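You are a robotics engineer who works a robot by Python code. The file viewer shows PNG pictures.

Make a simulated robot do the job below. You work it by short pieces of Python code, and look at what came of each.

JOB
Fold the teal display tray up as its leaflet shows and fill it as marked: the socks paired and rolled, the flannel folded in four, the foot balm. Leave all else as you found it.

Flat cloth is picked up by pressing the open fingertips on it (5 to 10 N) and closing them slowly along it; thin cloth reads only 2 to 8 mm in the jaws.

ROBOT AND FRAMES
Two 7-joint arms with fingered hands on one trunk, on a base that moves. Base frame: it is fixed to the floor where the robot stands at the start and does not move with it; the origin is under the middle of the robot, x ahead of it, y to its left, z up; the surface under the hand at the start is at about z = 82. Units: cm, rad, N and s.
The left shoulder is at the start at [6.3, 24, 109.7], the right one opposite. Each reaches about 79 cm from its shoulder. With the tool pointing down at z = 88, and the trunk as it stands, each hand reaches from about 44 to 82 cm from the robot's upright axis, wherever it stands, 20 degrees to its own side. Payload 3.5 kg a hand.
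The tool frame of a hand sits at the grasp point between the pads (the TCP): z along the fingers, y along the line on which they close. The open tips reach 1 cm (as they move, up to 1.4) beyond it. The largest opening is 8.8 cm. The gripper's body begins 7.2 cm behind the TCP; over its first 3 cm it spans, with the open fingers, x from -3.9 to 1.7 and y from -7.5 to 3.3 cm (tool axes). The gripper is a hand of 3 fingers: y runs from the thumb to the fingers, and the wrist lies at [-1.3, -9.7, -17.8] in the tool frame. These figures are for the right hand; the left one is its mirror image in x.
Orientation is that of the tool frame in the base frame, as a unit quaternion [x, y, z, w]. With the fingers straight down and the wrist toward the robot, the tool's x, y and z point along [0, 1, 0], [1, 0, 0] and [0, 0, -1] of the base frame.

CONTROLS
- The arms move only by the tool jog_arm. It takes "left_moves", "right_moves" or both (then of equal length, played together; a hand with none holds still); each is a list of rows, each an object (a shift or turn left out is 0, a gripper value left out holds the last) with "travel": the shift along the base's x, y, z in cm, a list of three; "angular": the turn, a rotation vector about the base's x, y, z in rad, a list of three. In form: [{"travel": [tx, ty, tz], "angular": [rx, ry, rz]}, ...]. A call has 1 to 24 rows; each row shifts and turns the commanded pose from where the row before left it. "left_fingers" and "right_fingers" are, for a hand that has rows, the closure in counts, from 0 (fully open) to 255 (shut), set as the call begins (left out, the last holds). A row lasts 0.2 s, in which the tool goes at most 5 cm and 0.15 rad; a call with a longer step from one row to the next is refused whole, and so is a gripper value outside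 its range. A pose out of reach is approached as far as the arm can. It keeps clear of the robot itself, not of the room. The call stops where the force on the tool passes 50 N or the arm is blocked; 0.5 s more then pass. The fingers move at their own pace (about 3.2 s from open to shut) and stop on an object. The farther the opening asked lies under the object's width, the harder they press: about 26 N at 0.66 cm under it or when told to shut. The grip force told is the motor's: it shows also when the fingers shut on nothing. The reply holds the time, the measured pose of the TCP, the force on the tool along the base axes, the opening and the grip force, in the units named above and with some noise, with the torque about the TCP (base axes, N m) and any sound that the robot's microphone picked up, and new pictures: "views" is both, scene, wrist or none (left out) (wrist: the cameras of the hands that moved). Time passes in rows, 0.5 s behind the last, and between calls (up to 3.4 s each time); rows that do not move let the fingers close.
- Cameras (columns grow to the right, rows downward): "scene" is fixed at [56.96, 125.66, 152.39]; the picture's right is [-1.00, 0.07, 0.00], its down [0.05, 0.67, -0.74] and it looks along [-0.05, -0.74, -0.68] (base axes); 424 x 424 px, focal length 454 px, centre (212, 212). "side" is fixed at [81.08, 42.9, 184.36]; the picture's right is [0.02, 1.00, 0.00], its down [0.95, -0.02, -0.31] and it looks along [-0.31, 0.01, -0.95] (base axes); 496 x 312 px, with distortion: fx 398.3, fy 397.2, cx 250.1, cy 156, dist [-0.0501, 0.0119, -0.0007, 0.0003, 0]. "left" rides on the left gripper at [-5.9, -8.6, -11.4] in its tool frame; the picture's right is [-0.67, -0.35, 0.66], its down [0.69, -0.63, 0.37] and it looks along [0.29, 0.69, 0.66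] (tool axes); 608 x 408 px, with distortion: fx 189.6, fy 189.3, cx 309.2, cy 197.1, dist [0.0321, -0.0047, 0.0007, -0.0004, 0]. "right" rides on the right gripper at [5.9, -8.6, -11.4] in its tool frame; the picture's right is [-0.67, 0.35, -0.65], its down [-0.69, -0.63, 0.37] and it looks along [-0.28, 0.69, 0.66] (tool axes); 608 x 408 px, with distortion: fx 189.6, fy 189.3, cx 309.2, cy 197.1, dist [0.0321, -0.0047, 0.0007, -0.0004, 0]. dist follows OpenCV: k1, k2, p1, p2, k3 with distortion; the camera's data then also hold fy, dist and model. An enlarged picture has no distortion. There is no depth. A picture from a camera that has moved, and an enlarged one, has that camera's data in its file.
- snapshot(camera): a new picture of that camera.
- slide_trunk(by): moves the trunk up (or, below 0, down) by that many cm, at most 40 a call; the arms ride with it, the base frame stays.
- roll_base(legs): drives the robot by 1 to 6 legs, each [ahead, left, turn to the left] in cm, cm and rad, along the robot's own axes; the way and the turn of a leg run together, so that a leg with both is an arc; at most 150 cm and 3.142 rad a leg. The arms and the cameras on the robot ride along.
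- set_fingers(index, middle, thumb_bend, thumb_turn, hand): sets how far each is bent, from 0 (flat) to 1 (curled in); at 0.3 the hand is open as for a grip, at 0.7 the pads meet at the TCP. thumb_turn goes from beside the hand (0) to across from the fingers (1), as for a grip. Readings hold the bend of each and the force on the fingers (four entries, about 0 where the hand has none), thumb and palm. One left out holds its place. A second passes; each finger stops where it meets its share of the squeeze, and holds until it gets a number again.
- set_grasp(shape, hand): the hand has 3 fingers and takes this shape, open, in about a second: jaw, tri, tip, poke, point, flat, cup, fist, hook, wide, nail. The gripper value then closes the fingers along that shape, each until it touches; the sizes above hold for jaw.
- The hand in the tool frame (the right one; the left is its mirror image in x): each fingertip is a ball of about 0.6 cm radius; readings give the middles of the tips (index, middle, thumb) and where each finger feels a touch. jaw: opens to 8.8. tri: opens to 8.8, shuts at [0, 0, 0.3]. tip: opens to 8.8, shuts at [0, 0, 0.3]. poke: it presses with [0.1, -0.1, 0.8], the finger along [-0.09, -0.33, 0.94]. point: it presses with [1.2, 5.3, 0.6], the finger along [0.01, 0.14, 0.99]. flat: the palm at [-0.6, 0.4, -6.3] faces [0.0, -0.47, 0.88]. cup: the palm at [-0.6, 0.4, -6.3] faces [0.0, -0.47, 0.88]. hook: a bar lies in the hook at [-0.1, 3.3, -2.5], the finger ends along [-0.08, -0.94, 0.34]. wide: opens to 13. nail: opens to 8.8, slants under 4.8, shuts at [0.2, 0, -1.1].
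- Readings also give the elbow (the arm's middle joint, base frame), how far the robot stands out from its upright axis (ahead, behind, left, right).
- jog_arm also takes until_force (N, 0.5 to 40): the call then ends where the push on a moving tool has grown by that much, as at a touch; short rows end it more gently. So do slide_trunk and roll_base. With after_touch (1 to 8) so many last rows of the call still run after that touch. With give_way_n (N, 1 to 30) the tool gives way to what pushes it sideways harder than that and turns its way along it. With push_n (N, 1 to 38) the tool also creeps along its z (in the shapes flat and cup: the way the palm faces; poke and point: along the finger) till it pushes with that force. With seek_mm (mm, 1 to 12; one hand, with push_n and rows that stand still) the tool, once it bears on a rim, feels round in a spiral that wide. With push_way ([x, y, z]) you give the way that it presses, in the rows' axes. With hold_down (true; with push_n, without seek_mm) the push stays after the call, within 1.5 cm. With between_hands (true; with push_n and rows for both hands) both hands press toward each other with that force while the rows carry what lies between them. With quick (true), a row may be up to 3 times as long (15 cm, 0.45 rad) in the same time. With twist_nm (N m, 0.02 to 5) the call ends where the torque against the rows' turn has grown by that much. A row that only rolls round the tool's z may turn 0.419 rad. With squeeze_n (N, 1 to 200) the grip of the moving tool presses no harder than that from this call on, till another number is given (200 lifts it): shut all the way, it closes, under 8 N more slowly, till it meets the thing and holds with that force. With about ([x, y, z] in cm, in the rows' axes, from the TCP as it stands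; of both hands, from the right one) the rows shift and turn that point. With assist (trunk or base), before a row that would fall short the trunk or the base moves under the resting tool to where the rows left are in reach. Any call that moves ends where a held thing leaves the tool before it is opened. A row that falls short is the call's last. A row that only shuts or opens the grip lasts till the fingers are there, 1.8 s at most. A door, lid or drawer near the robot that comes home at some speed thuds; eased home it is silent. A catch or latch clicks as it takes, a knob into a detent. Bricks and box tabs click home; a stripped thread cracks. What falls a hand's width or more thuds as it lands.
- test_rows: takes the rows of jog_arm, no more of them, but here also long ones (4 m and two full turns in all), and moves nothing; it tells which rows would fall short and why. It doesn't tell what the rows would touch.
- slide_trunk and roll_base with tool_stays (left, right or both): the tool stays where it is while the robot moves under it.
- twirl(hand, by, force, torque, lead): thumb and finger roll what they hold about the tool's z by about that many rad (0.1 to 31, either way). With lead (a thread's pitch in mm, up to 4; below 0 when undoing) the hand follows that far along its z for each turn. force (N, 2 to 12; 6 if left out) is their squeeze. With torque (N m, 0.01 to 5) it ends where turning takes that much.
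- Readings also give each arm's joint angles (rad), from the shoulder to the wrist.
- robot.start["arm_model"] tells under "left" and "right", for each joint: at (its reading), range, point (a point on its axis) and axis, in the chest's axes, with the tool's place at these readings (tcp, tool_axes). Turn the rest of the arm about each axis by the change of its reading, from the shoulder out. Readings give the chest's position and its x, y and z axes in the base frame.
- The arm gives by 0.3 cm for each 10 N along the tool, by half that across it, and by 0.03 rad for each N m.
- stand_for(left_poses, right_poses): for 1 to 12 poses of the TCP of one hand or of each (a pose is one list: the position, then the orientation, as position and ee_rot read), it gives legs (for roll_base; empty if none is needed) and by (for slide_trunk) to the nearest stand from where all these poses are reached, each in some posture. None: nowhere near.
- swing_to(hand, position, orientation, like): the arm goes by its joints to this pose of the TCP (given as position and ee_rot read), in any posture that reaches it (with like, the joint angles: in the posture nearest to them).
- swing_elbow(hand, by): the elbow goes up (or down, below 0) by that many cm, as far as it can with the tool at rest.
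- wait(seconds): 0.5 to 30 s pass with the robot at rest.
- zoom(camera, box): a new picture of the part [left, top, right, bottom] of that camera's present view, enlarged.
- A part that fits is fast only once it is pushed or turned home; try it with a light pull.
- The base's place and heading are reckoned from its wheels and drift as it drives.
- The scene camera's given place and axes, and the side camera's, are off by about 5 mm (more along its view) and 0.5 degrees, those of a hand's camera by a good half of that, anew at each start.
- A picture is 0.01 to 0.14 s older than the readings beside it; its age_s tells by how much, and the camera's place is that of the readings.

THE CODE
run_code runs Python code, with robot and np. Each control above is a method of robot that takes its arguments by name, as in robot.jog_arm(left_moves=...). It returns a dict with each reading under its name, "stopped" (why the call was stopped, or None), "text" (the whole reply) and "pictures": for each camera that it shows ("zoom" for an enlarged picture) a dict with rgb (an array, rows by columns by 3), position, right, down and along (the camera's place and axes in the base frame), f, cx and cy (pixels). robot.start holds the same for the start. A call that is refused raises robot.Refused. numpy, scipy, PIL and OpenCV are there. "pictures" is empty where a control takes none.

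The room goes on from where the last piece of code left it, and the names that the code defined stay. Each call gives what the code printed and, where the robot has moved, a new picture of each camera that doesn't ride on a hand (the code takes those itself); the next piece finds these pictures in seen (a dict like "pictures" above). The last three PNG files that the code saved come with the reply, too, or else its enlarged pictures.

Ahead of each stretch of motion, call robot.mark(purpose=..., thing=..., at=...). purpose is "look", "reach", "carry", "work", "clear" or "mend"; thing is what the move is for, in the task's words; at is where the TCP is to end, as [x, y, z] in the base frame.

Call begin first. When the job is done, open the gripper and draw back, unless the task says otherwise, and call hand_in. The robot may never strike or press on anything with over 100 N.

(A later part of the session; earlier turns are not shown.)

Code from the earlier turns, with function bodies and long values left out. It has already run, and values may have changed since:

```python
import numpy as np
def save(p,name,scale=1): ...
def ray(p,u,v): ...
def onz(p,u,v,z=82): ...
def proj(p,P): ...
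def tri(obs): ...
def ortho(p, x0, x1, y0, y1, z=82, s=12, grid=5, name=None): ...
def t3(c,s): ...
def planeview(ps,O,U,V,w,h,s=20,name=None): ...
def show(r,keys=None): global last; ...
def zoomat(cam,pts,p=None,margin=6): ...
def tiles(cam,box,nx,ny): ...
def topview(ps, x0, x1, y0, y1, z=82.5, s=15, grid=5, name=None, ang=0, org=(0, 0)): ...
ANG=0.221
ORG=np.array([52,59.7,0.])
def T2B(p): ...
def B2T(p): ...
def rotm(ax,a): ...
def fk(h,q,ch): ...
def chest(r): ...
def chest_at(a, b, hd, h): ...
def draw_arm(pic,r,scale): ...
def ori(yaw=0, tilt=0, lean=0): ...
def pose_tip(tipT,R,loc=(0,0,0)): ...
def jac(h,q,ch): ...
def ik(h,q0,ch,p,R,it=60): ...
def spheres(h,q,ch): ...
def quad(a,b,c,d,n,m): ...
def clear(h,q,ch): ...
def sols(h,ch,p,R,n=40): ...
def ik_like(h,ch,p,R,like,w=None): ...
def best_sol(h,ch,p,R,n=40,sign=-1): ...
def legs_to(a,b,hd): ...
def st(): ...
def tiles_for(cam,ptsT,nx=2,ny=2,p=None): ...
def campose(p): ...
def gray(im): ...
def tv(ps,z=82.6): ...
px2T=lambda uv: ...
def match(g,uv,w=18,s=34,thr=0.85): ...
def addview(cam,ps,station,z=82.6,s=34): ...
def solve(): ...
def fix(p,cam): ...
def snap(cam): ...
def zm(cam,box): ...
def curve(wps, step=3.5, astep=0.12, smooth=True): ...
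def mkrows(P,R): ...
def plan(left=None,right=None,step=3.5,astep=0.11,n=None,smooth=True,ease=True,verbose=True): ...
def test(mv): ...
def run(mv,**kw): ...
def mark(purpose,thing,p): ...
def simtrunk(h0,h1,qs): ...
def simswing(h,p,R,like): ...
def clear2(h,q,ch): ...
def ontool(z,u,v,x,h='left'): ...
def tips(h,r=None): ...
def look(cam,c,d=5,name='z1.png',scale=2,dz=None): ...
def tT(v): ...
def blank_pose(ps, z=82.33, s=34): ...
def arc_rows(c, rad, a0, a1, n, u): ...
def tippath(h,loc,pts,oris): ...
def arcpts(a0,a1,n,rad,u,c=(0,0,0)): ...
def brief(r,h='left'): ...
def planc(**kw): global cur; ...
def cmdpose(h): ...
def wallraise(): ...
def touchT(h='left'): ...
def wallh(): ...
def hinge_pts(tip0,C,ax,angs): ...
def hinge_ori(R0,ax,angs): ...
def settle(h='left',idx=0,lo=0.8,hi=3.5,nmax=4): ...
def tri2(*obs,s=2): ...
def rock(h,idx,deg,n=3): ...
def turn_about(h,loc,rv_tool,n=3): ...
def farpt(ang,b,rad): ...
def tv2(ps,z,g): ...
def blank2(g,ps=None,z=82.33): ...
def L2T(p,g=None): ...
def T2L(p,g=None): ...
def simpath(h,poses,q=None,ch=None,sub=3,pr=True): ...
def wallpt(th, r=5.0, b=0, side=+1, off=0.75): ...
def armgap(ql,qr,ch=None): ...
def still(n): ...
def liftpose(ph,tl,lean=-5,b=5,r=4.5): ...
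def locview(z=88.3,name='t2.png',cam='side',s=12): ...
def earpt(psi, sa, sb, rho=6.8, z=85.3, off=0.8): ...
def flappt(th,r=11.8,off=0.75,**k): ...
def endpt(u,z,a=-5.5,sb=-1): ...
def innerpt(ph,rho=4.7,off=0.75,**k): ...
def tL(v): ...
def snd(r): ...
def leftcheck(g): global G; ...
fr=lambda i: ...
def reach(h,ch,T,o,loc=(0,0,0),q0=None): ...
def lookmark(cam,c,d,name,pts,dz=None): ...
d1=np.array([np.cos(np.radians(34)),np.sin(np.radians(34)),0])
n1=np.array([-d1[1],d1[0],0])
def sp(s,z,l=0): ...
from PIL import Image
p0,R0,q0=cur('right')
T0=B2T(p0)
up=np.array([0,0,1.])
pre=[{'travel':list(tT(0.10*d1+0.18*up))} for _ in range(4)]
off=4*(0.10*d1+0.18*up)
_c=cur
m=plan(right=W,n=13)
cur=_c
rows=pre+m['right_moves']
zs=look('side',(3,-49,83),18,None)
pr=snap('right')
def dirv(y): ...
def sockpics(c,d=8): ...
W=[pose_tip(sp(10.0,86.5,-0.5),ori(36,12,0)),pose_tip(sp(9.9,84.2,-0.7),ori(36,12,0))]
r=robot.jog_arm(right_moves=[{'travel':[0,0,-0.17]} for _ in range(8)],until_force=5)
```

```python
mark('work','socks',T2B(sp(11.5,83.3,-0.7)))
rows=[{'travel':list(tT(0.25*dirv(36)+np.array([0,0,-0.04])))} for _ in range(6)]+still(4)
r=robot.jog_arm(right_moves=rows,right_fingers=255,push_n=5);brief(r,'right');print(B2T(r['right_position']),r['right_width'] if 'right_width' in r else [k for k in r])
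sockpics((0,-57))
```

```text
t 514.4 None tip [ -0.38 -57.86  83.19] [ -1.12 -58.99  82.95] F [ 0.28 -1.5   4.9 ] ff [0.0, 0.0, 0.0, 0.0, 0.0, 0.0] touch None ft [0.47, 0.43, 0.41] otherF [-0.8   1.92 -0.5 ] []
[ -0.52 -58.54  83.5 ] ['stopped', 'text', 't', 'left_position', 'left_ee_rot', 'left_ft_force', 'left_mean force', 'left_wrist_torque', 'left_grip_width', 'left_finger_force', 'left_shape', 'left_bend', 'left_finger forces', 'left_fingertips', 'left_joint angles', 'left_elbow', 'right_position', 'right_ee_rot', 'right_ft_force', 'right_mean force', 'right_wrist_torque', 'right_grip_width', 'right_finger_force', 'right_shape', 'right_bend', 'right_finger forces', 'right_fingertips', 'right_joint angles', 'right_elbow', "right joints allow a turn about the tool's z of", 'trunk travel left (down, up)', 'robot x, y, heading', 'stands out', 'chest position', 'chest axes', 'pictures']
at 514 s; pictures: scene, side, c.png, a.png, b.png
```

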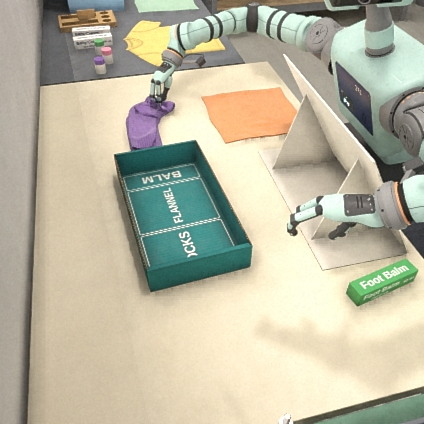

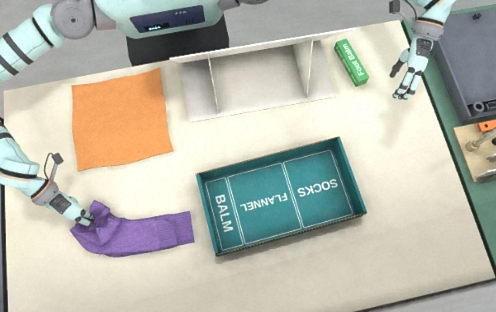

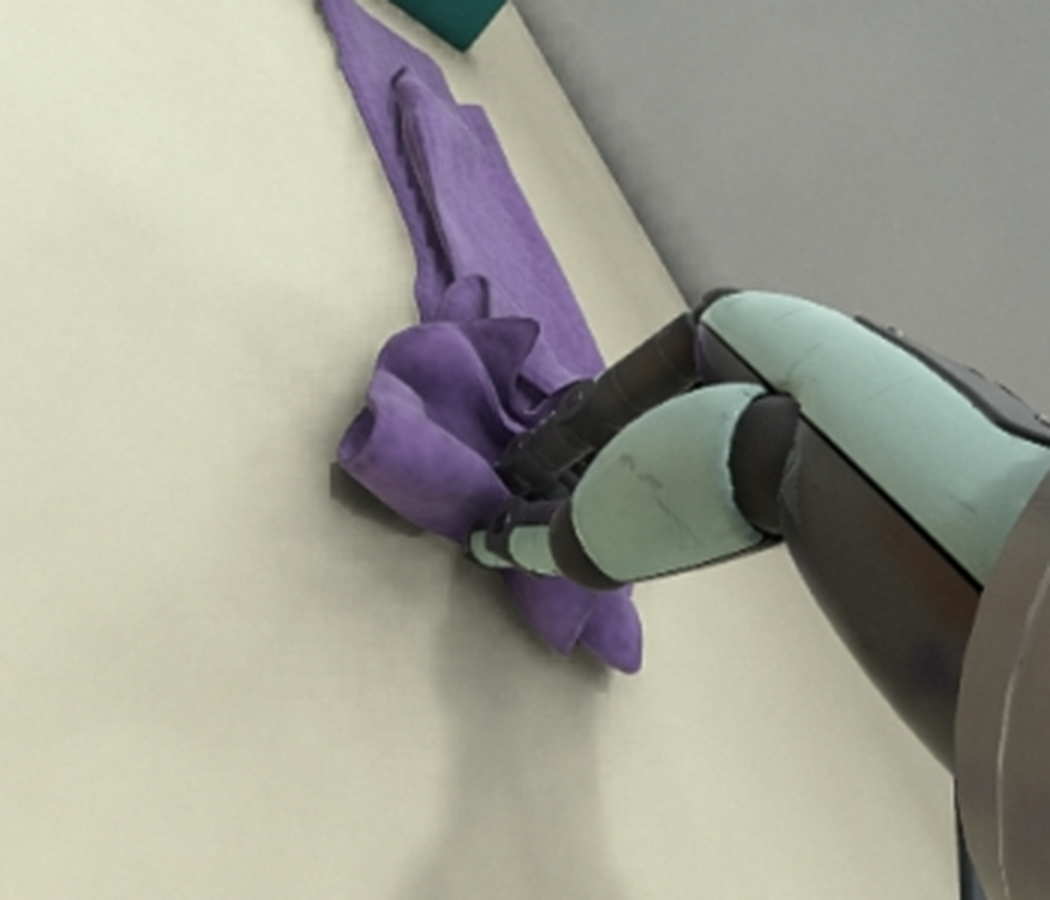

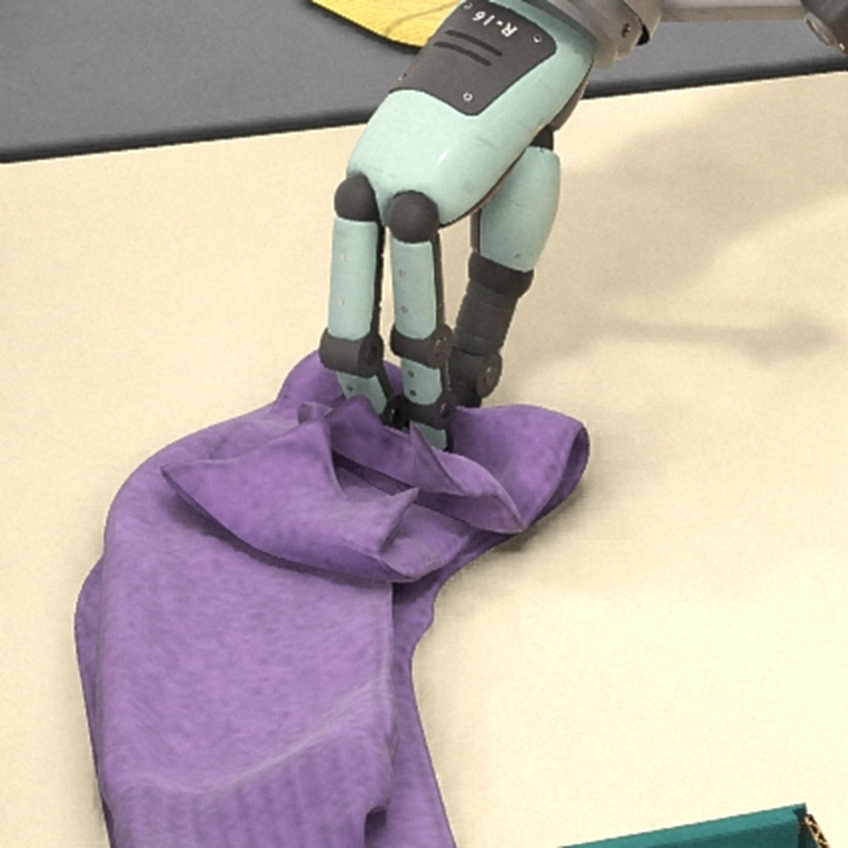

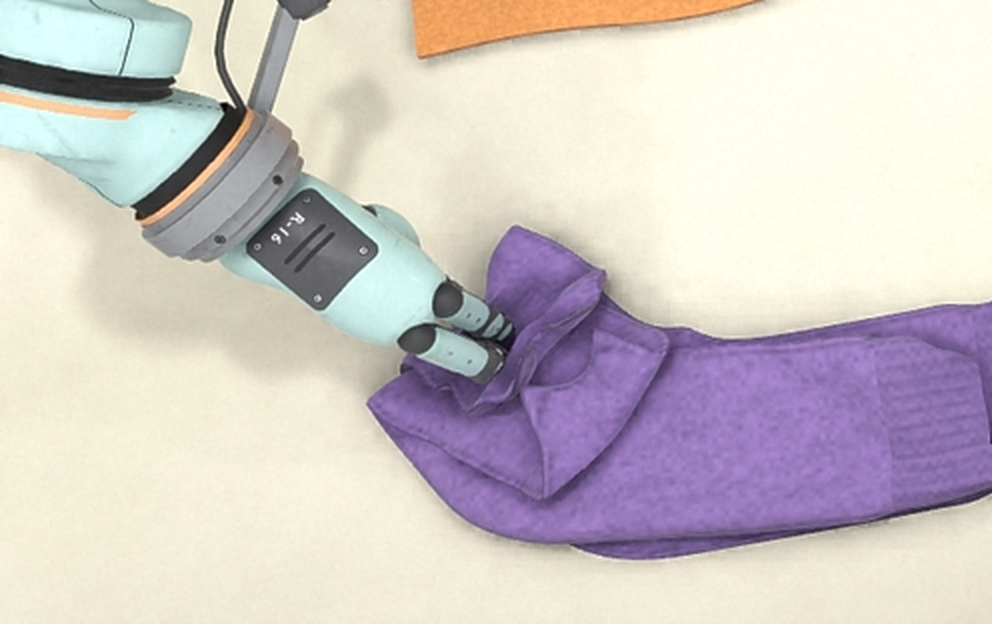

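```python
P0=B2T(last['right_position']);P0[2]=0
def up_(u,z,phi=42,P=None): return (P0 if P is None else P)+u*dirv(phi)+np.array([0,0,z])
W=[pose_tip(up_(0.7,85.3),ori(37,5,0)),pose_tip(up_(2.2,87.2),ori(39,-6,0)),pose_tip(up_(4.0,87.9),ori(42,-17,0))]
mark('work','socks',T2B(up_(7.3,85.9)))
r=robot.jog_arm(**plan(right=W,n=9));brief(r,'right');print(B2T(r['right_position']))
sockpics((2,-56))
```

```text
sim right 9 rows; worst (5.3, 'palm', 'table', 1) margin 0.73 err 0.00 q [ 1.61  1.12 -0.93  1.3   2.14 -1.75  0.31] elb [-25.63 -70.6  101.84]
t 516.6 None tip [  2.43 -55.3   87.1 ] [  1.85 -56.47  87.51] F [-1.16 -0.15 -2.2 ] ff [0.1, 0.1, 0.0, 0.0, 0.0, 0.1] touch None ft [0.47, 0.43, 0.41] otherF [-0.32  2.22 -0.7 ] []
[  2.53 -55.84  87.62]
at 517 s; pictures: scene, side, c.png, a.png, b.png
```

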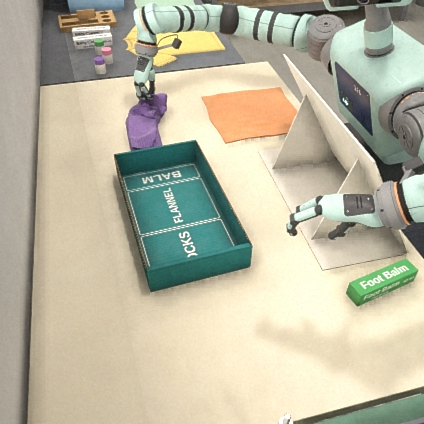

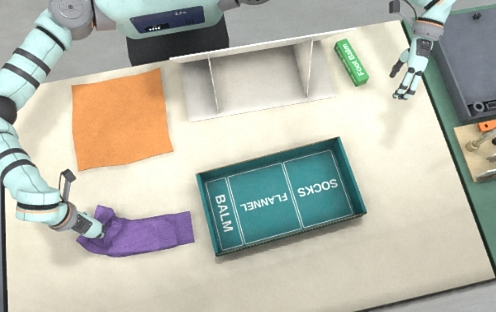

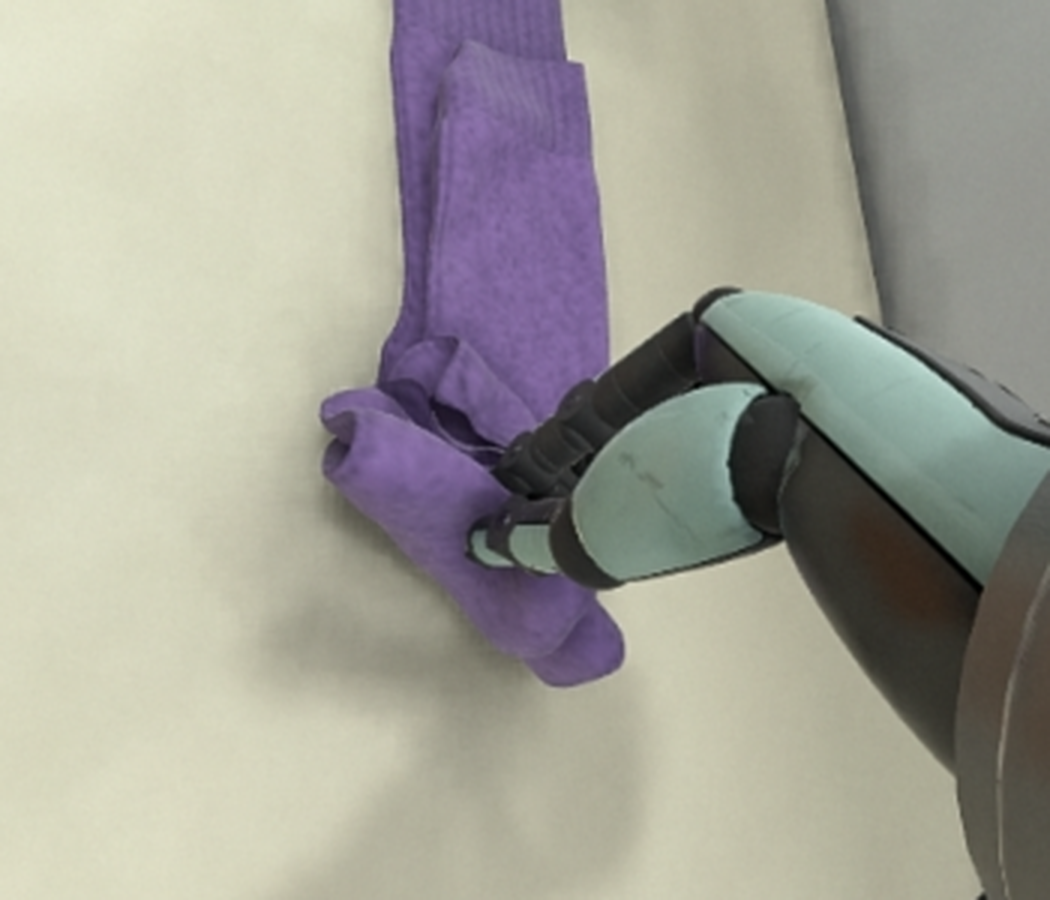

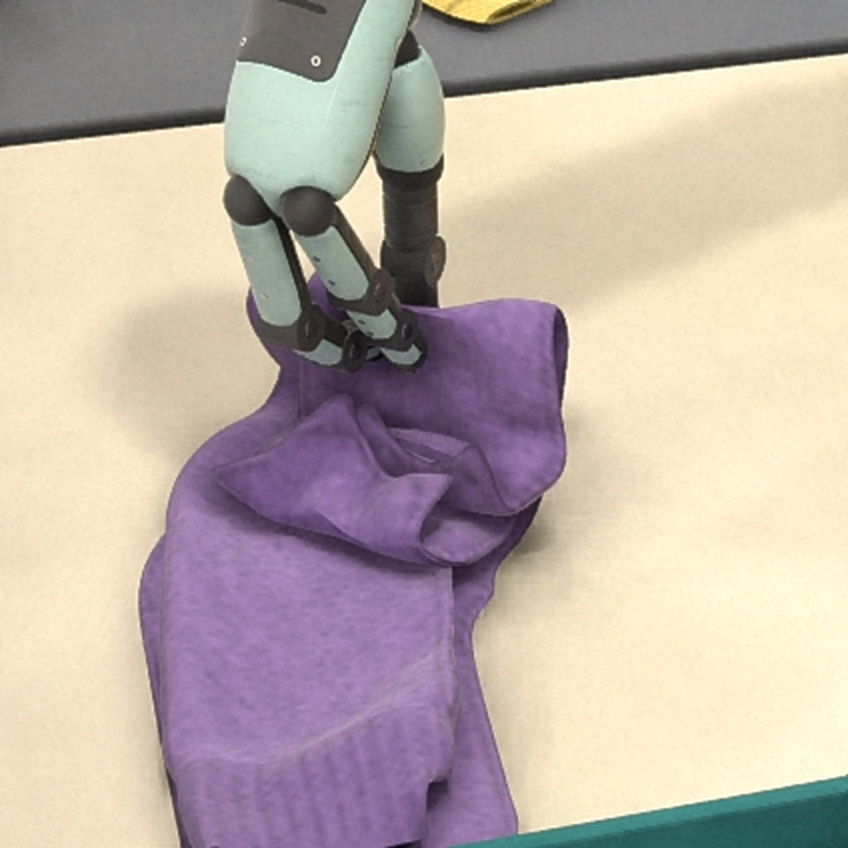

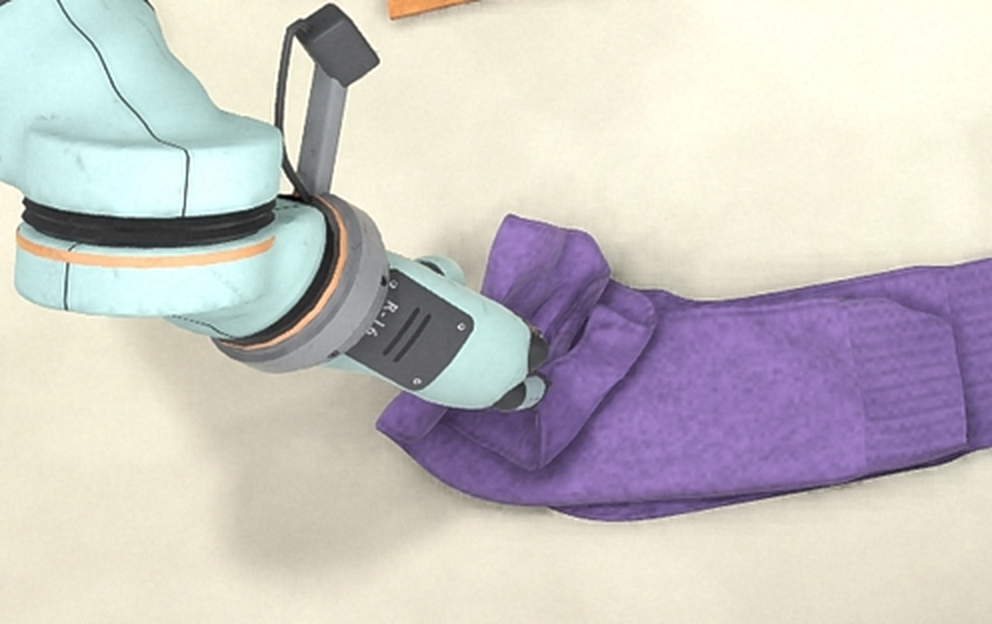

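```python
W=[pose_tip(up_(6.6,88.0,43),ori(46,-27,0)),pose_tip(up_(8.7,87.1,45),ori(50,-35,0)),pose_tip(up_(9.6,85.8,46),ori(53,-38,0))]
mark('work','socks',W[-1][0])
r=robot.jog_arm(**plan(right=W,n=9));brief(r,'right');print(B2T(r['right_position']))
sockpics((5,-52))
```

```text
sim right 9 rows; worst (4.3, 'palm', 'table', 9) margin 0.55 err 0.00 q [ 1.86  0.62 -1.11  0.58  2.16 -2.11  0.11] elb [-18.65 -55.99 102.96]
t 519.6 None tip [  5.73 -51.36  85.28] [  5.6  -52.43  85.91] F [-1.42  0.52 -2.  ] ff [0.0, 0.0, 0.0, 0.0, 0.0, 0.1] touch None ft [0.49, 0.25, 0.38] otherF [-0.75  2.12 -0.3 ] []
[  6.14 -51.62  85.73]
at 521 s; pictures: scene, side, c.png, a.png, b.png
```

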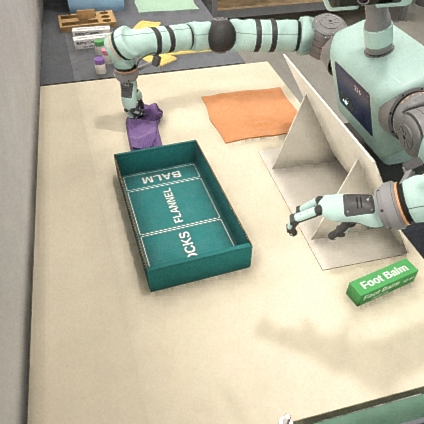

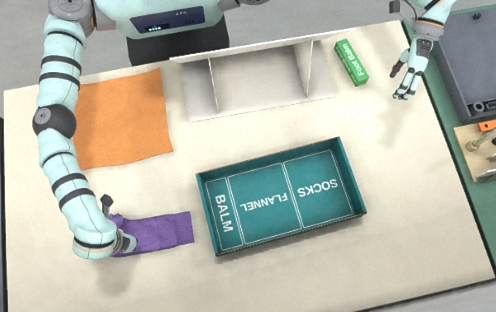

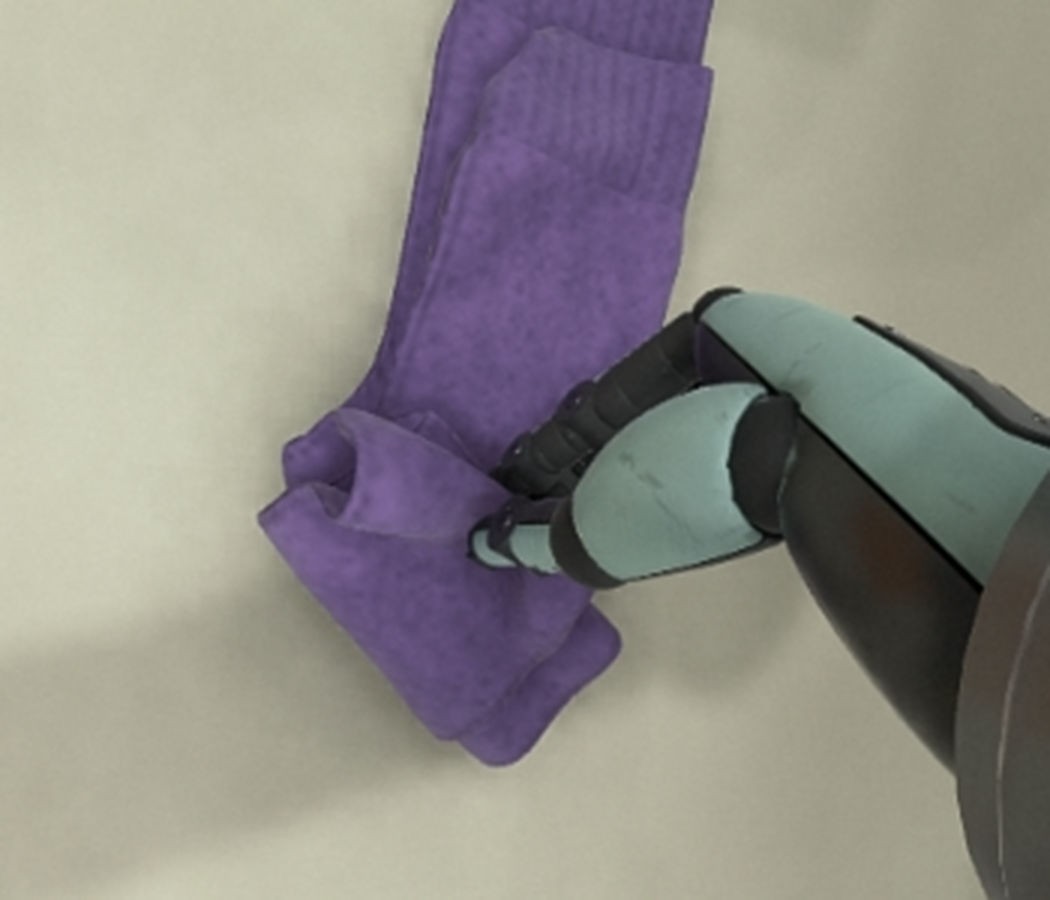

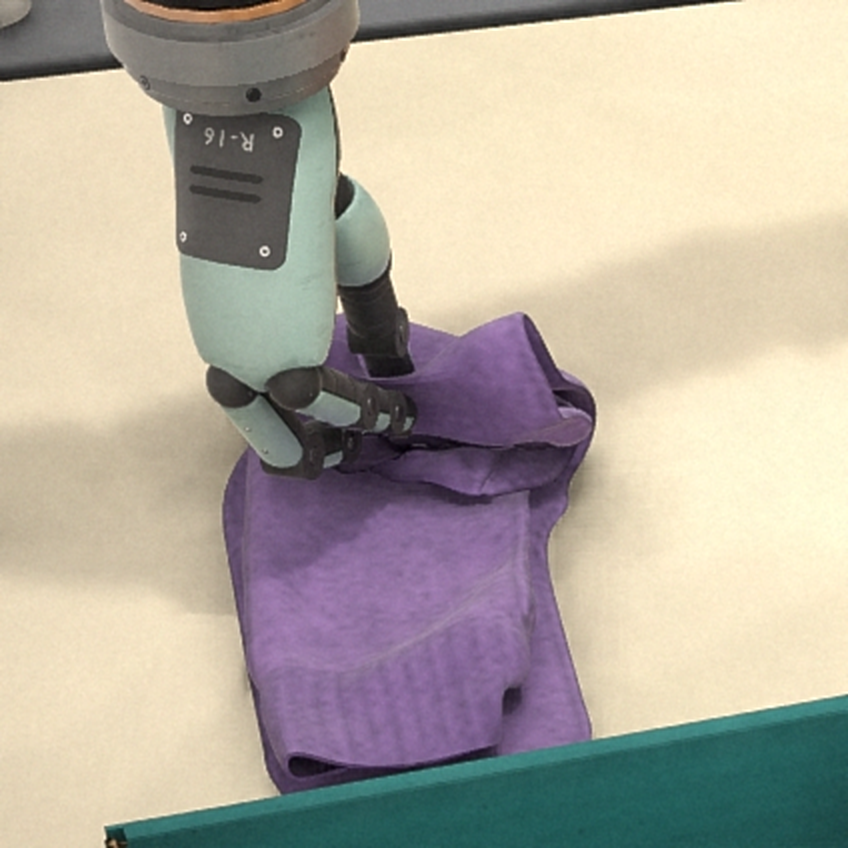

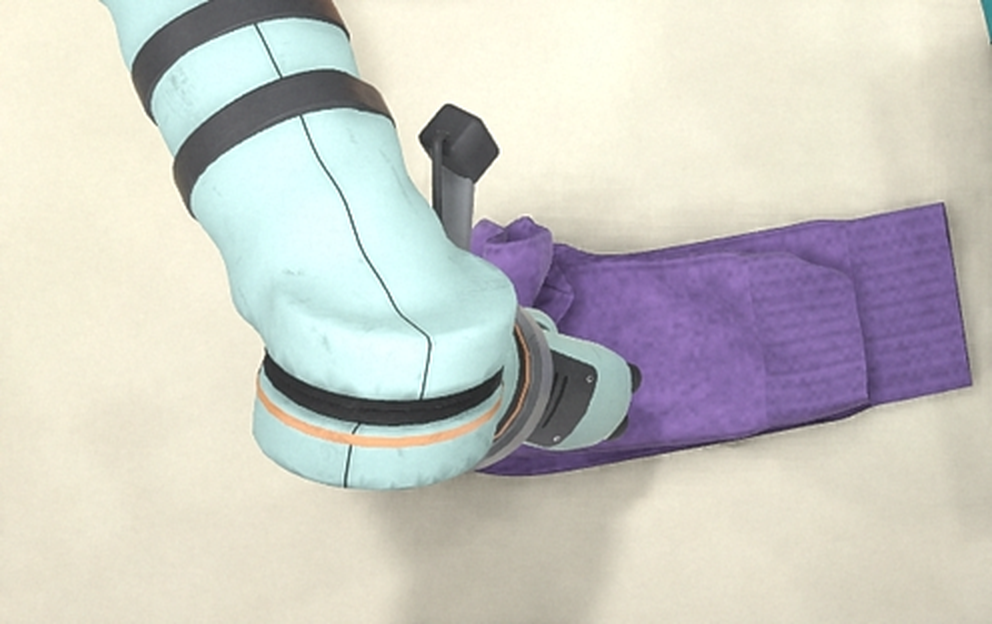

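```python
pr=snap('right')
topview([pr],-6,16,-64,-30,z=84,s=30,grid=2,name='a.png',ang=ANG,org=ORG)
for o in [(60,12,0),(65,12,0),(65,12,-10),(65,12,-15)]:
    print(o,reach('right',chest(last),(2.5,-56,83.5),o))
for o in [(75,-38,0),(75,-38,-15),(88,-38,-15),(88,-30,-15)]:
    print(o,reach('right',chest(last),(7.5,-44,86),o))
for o in [(88,12,0),(88,12,-15)]:
    print(o,reach('right',chest(last),(6,-50,83.5),o))
for o in [(88,-38,-15),(88,-30,-15),(88,-20,-15)]:
    print(o,reach('right',chest(last),(7.5,-37,86.5),o))
```

```text
(60, 12, 0) (0.0, 0.65, 1.37, (4.7, 'palm', 'table'))
(65, 12, 0) (0.0, 0.57, 1.3, (4.7, 'palm', 'table'))
(65, 12, -10) (0.0, 0.75, 1.48, (4.6, 'palm', 'table'))
(65, 12, -15) (0.0, 0.84, 1.57, (4.6, 'palm', 'table'))
(75, -38, 0) (0.1, 0.16, 0.19, (4.5, 'palm', 'table'))
(75, -38, -15) (0.0, 0.85, 0.95, (4.4, 'palm', 'table'))
(88, -38, -15) (0.0, 0.87, 1.03, (4.4, 'palm', 'table'))
(88, -30, -15) (0.0, 0.93, 1.07, (5.0, 'palm', 'table'))
(88, 12, 0) (0.0, 0.39, 0.73, (4.7, 'palm', 'table'))
(88, 12, -15) (0.0, 0.59, 1.15, (4.4, 'upper', 'table'))
(88, -38, -15) (0.0, 0.83, 0.87, (4.9, 'palm', 'table'))
(88, -30, -15) (0.0, 0.92, 0.95, (5.5, 'palm', 'table'))
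(88, -20, -15) (0.0, 0.94, 1.03, (6.3, 'palm', 'table'))
at 524 s; pictures: a.png
```

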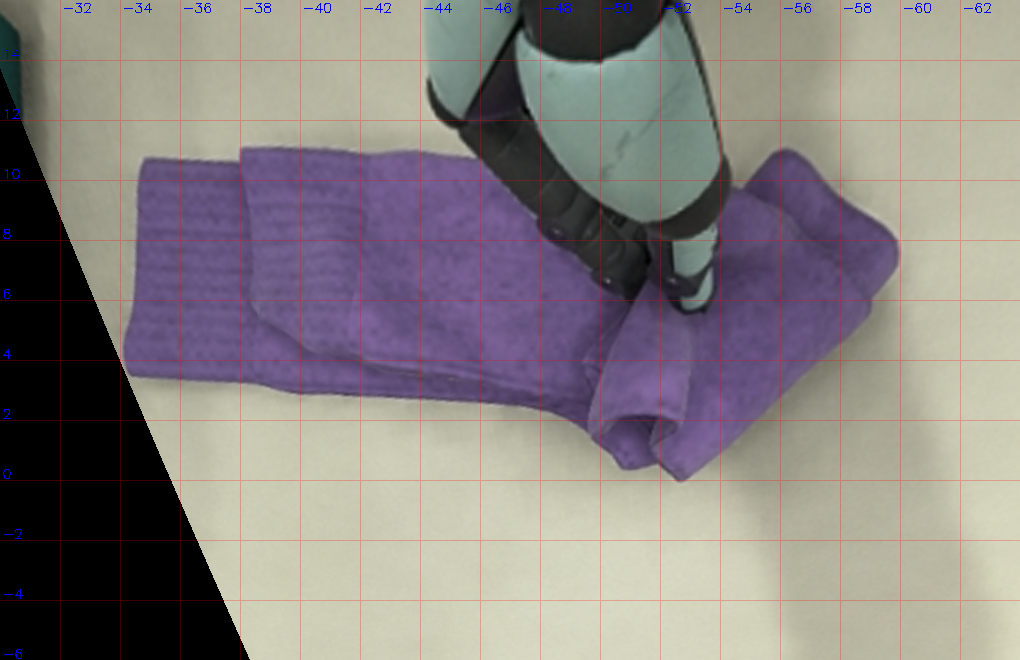

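```python
P1=B2T(last['right_position']);P1[2]=0
f=lambda u,z:up_(u,z,56,P1)
W=[pose_tip(f(1.0,86.0),ori(54,-30,0)),pose_tip(f(2.8,85.9),ori(55,-18,0)),pose_tip(f(4.4,86.5),ori(56,-10,0)),pose_tip(f(4.3,89.5),ori(56,-4,-2)),pose_tip(f(0.5,91.3),ori(54,6,-4)),pose_tip((4.2,-55.3,89.8),ori(52,12,-5))]
mark('reach','socks',W[-1][0])
r=robot.jog_arm(**plan(right=W,n=20),right_fingers=150);brief(r,'right');print(B2T(r['right_position']))
sockpics((5,-52))
```

```text
sim right 20 rows; worst (4.5, 'palm', 'table', 1) margin 0.59 err 0.01 q [ 1.28  1.23 -0.58  1.48  2.09 -1.25 -0.18] elb [-30.32 -74.98  97.6 ]
t 529.5 None tip [  5.28 -53.13  89.86] [  2.66 -57.18  89.11] F [-0.31  0.89 -2.3 ] ff [0.1, 0.0, 0.1, 0.0, 0.0, 0.0] touch None ft [0.49, 2.43, 0.38] otherF [-0.62  1.78 -0.8 ] []
[  4.12 -55.35  89.78]
at 530 s; pictures: scene, side, c.png, a.png, b.png
```

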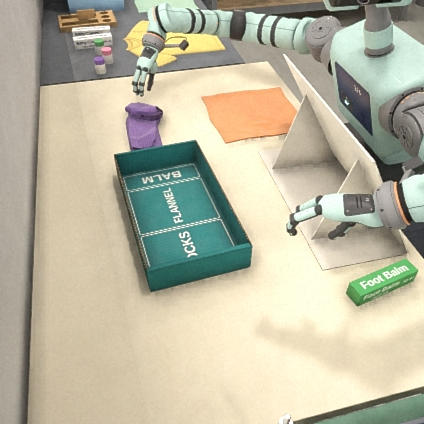

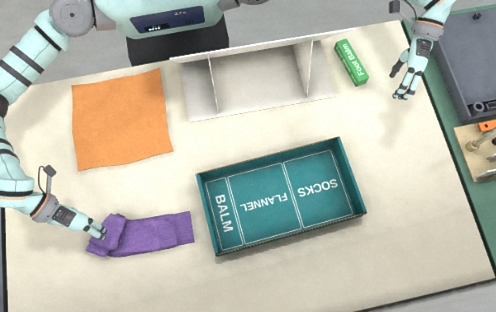

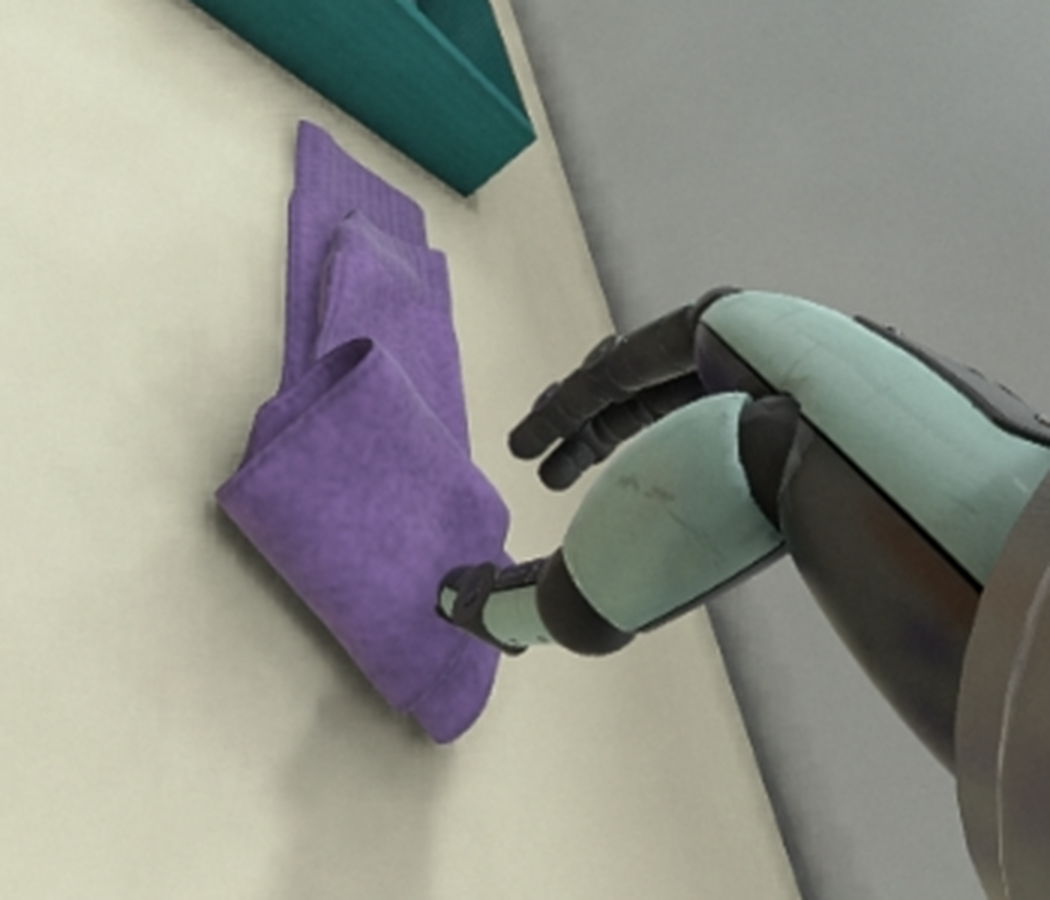

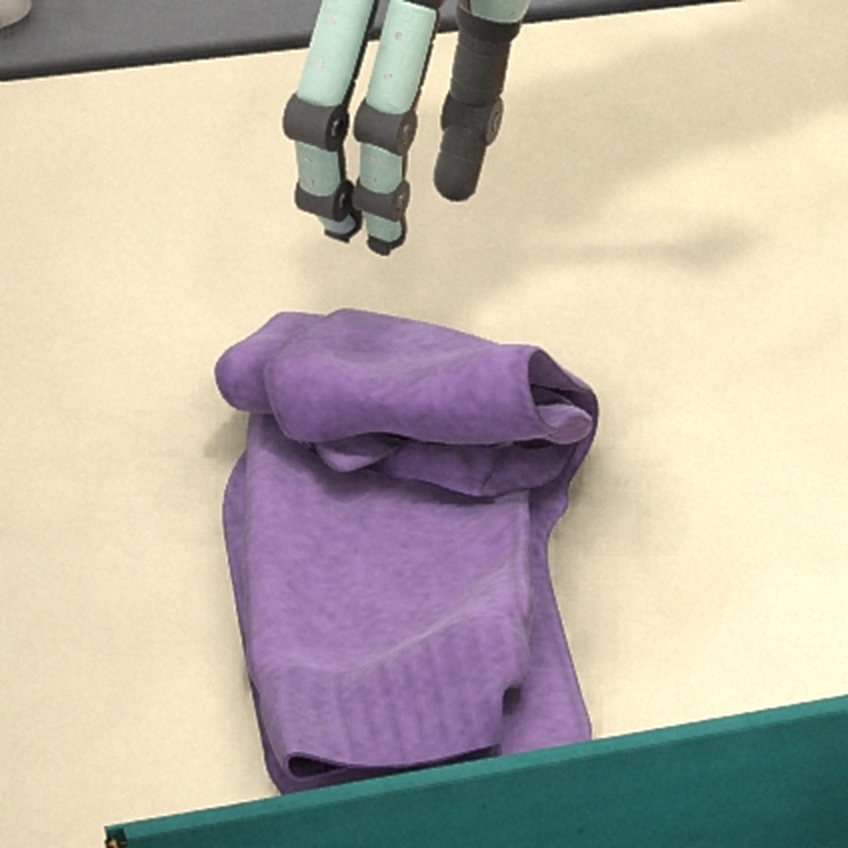

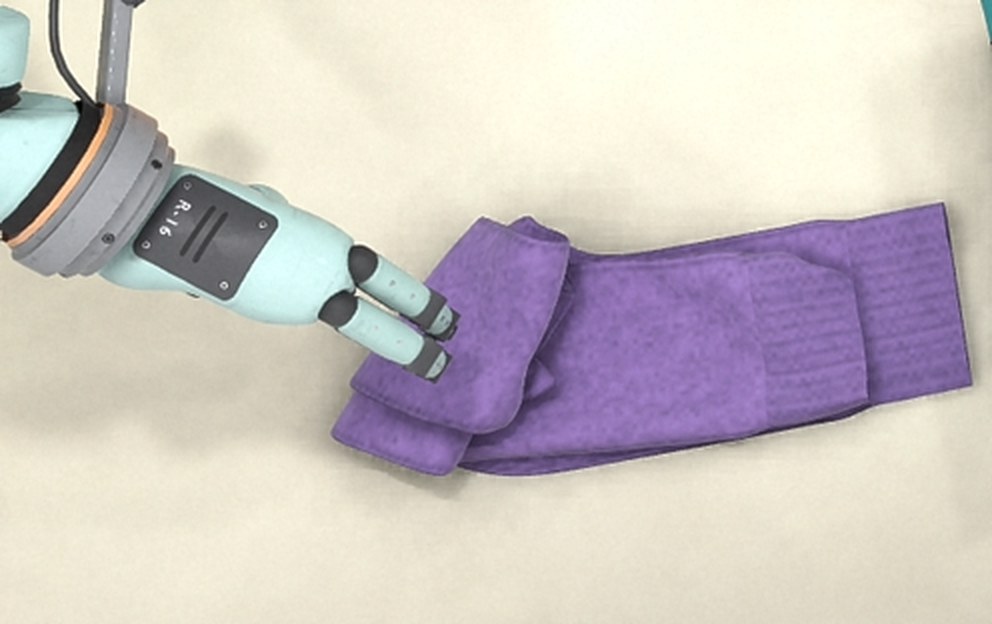

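```python
zs=look('side',(5,-47,83),16,None)
topview([zs],-4,16,-64,-30,z=84,s=30,grid=2,name='a.png',ang=ANG,org=ORG)
pr=snap('right')
topview([pr],-4,16,-64,-30,z=83.3,s=30,grid=2,name='b.png',ang=ANG,org=ORG)
zsc=look('scene',(5,-52,84.5),8,None);zsi=look('side',(5,-52,83),10,None)
print(tri2((zsc,538/2,350/2),(zsi,568/2,238/2)), tri2((zsc,285/2,385/2),(zsi,505/2,425/2)), tri2((zsc,345/2,310/2),(zsi,352/2,383/2)))
```

```text
(array([  2.59, -56.17,  92.69]), [6.04, 6.04]) (array([  5.86, -58.16,  91.55]), [6.17, 6.17]) (array([  4.47, -61.06,  91.28]), [6.41, 6.41])
at 530 s; pictures: a.png, b.png
```

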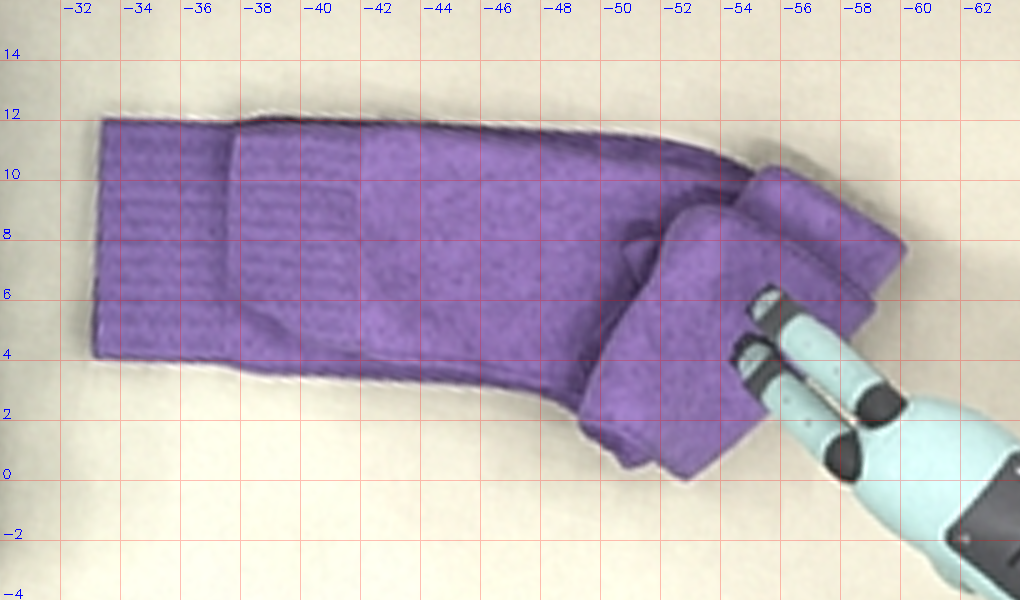

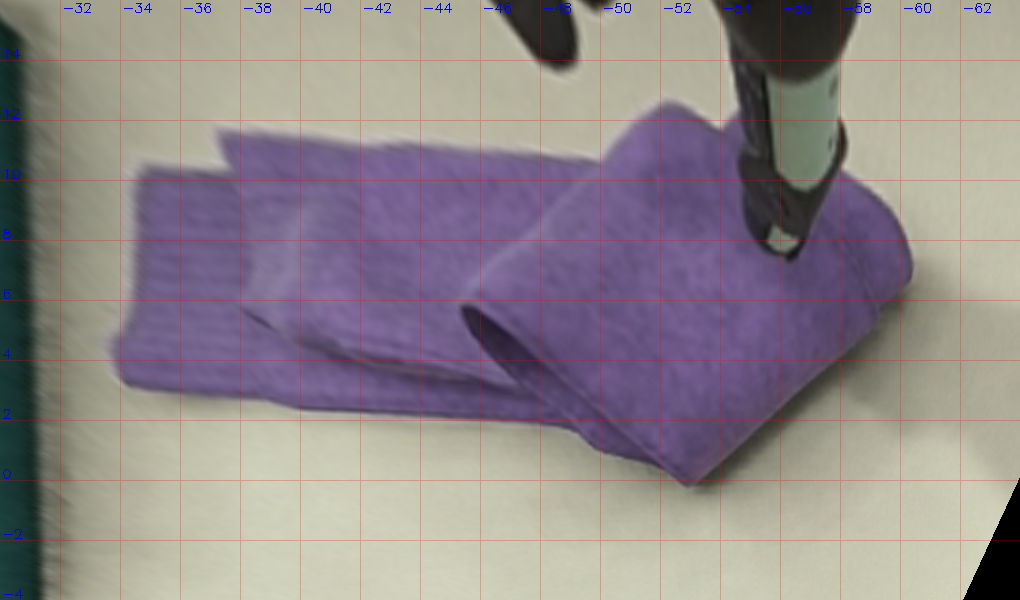

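```python
print(tri2((zsc,538,350),(zsi,568,238)), tri2((zsc,285,385),(zsi,505,425)), tri2((zsc,345,310),(zsi,352,383)))
E=np.array([3.8,-56.3,0]);d=dirv(50)
# thumb 1.4 behind the edge, half gap 2.4
Pg=E+d*(-1.4+2.4*np.cos(np.radians(15)))
W=[pose_tip(Pg+[0,0,86.8],ori(50,15,-3)),pose_tip(Pg+[0,0,84.4],ori(50,15,-3))]
mark('reach','socks',T2B(Pg+[0,0,83.7]))
r=robot.jog_arm(**plan(right=W,n=6));brief(r,'right')
r=robot.jog_arm(right_moves=[{'travel':[0,0,-0.17]} for _ in range(8)],until_force=5);brief(r,'right')
print(B2T(r['right_position']))
sockpics((5,-54))
```

```text
(array([  2.52, -48.09,  88.39]), [0.26, 0.26]) (array([  9.13, -52.39,  85.95]), [0.23, 0.23]) (array([  6.06, -58.92,  84.45]), [0.19, 0.19])
 sim right 6 rows; worst (5.6, 'palm', 'table', 6) margin 0.78 err 0.01 q [ 1.13  1.19 -0.55  1.48  2.04 -1.1  -0.28] elb [-31.45 -75.29  94.42]
t 531.1 None tip [  5.76 -53.26  84.75] [  2.98 -57.31  83.64] F [-1.53  0.04 -0.8 ] ff [0.1, 0.0, 0.1, 0.0, 0.1, 0.1] touch None ft [0.51, 2.58, 0.37] otherF [-0.62  1.78 -0.8 ] []
t 533.1 stopped in row 7 (right hand): the force on the tool changed by as much as was asked; the commanded pose now lies on the row's line, as far along as the tool got tip [  5.64 -53.28  84.13] [  2.94 -57.24  83.05] F [0.  0.  2.2] ff [0.1, 0.0, 0.0, 0.1, 0.1, 0.0] touch None ft [0.51, 2.46, 0.41] otherF [-1.06  1.67 -0.4 ] []
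[  4.42 -55.5   83.88]
at 533 s; pictures: scene, side, c.png, a.png, b.png
```

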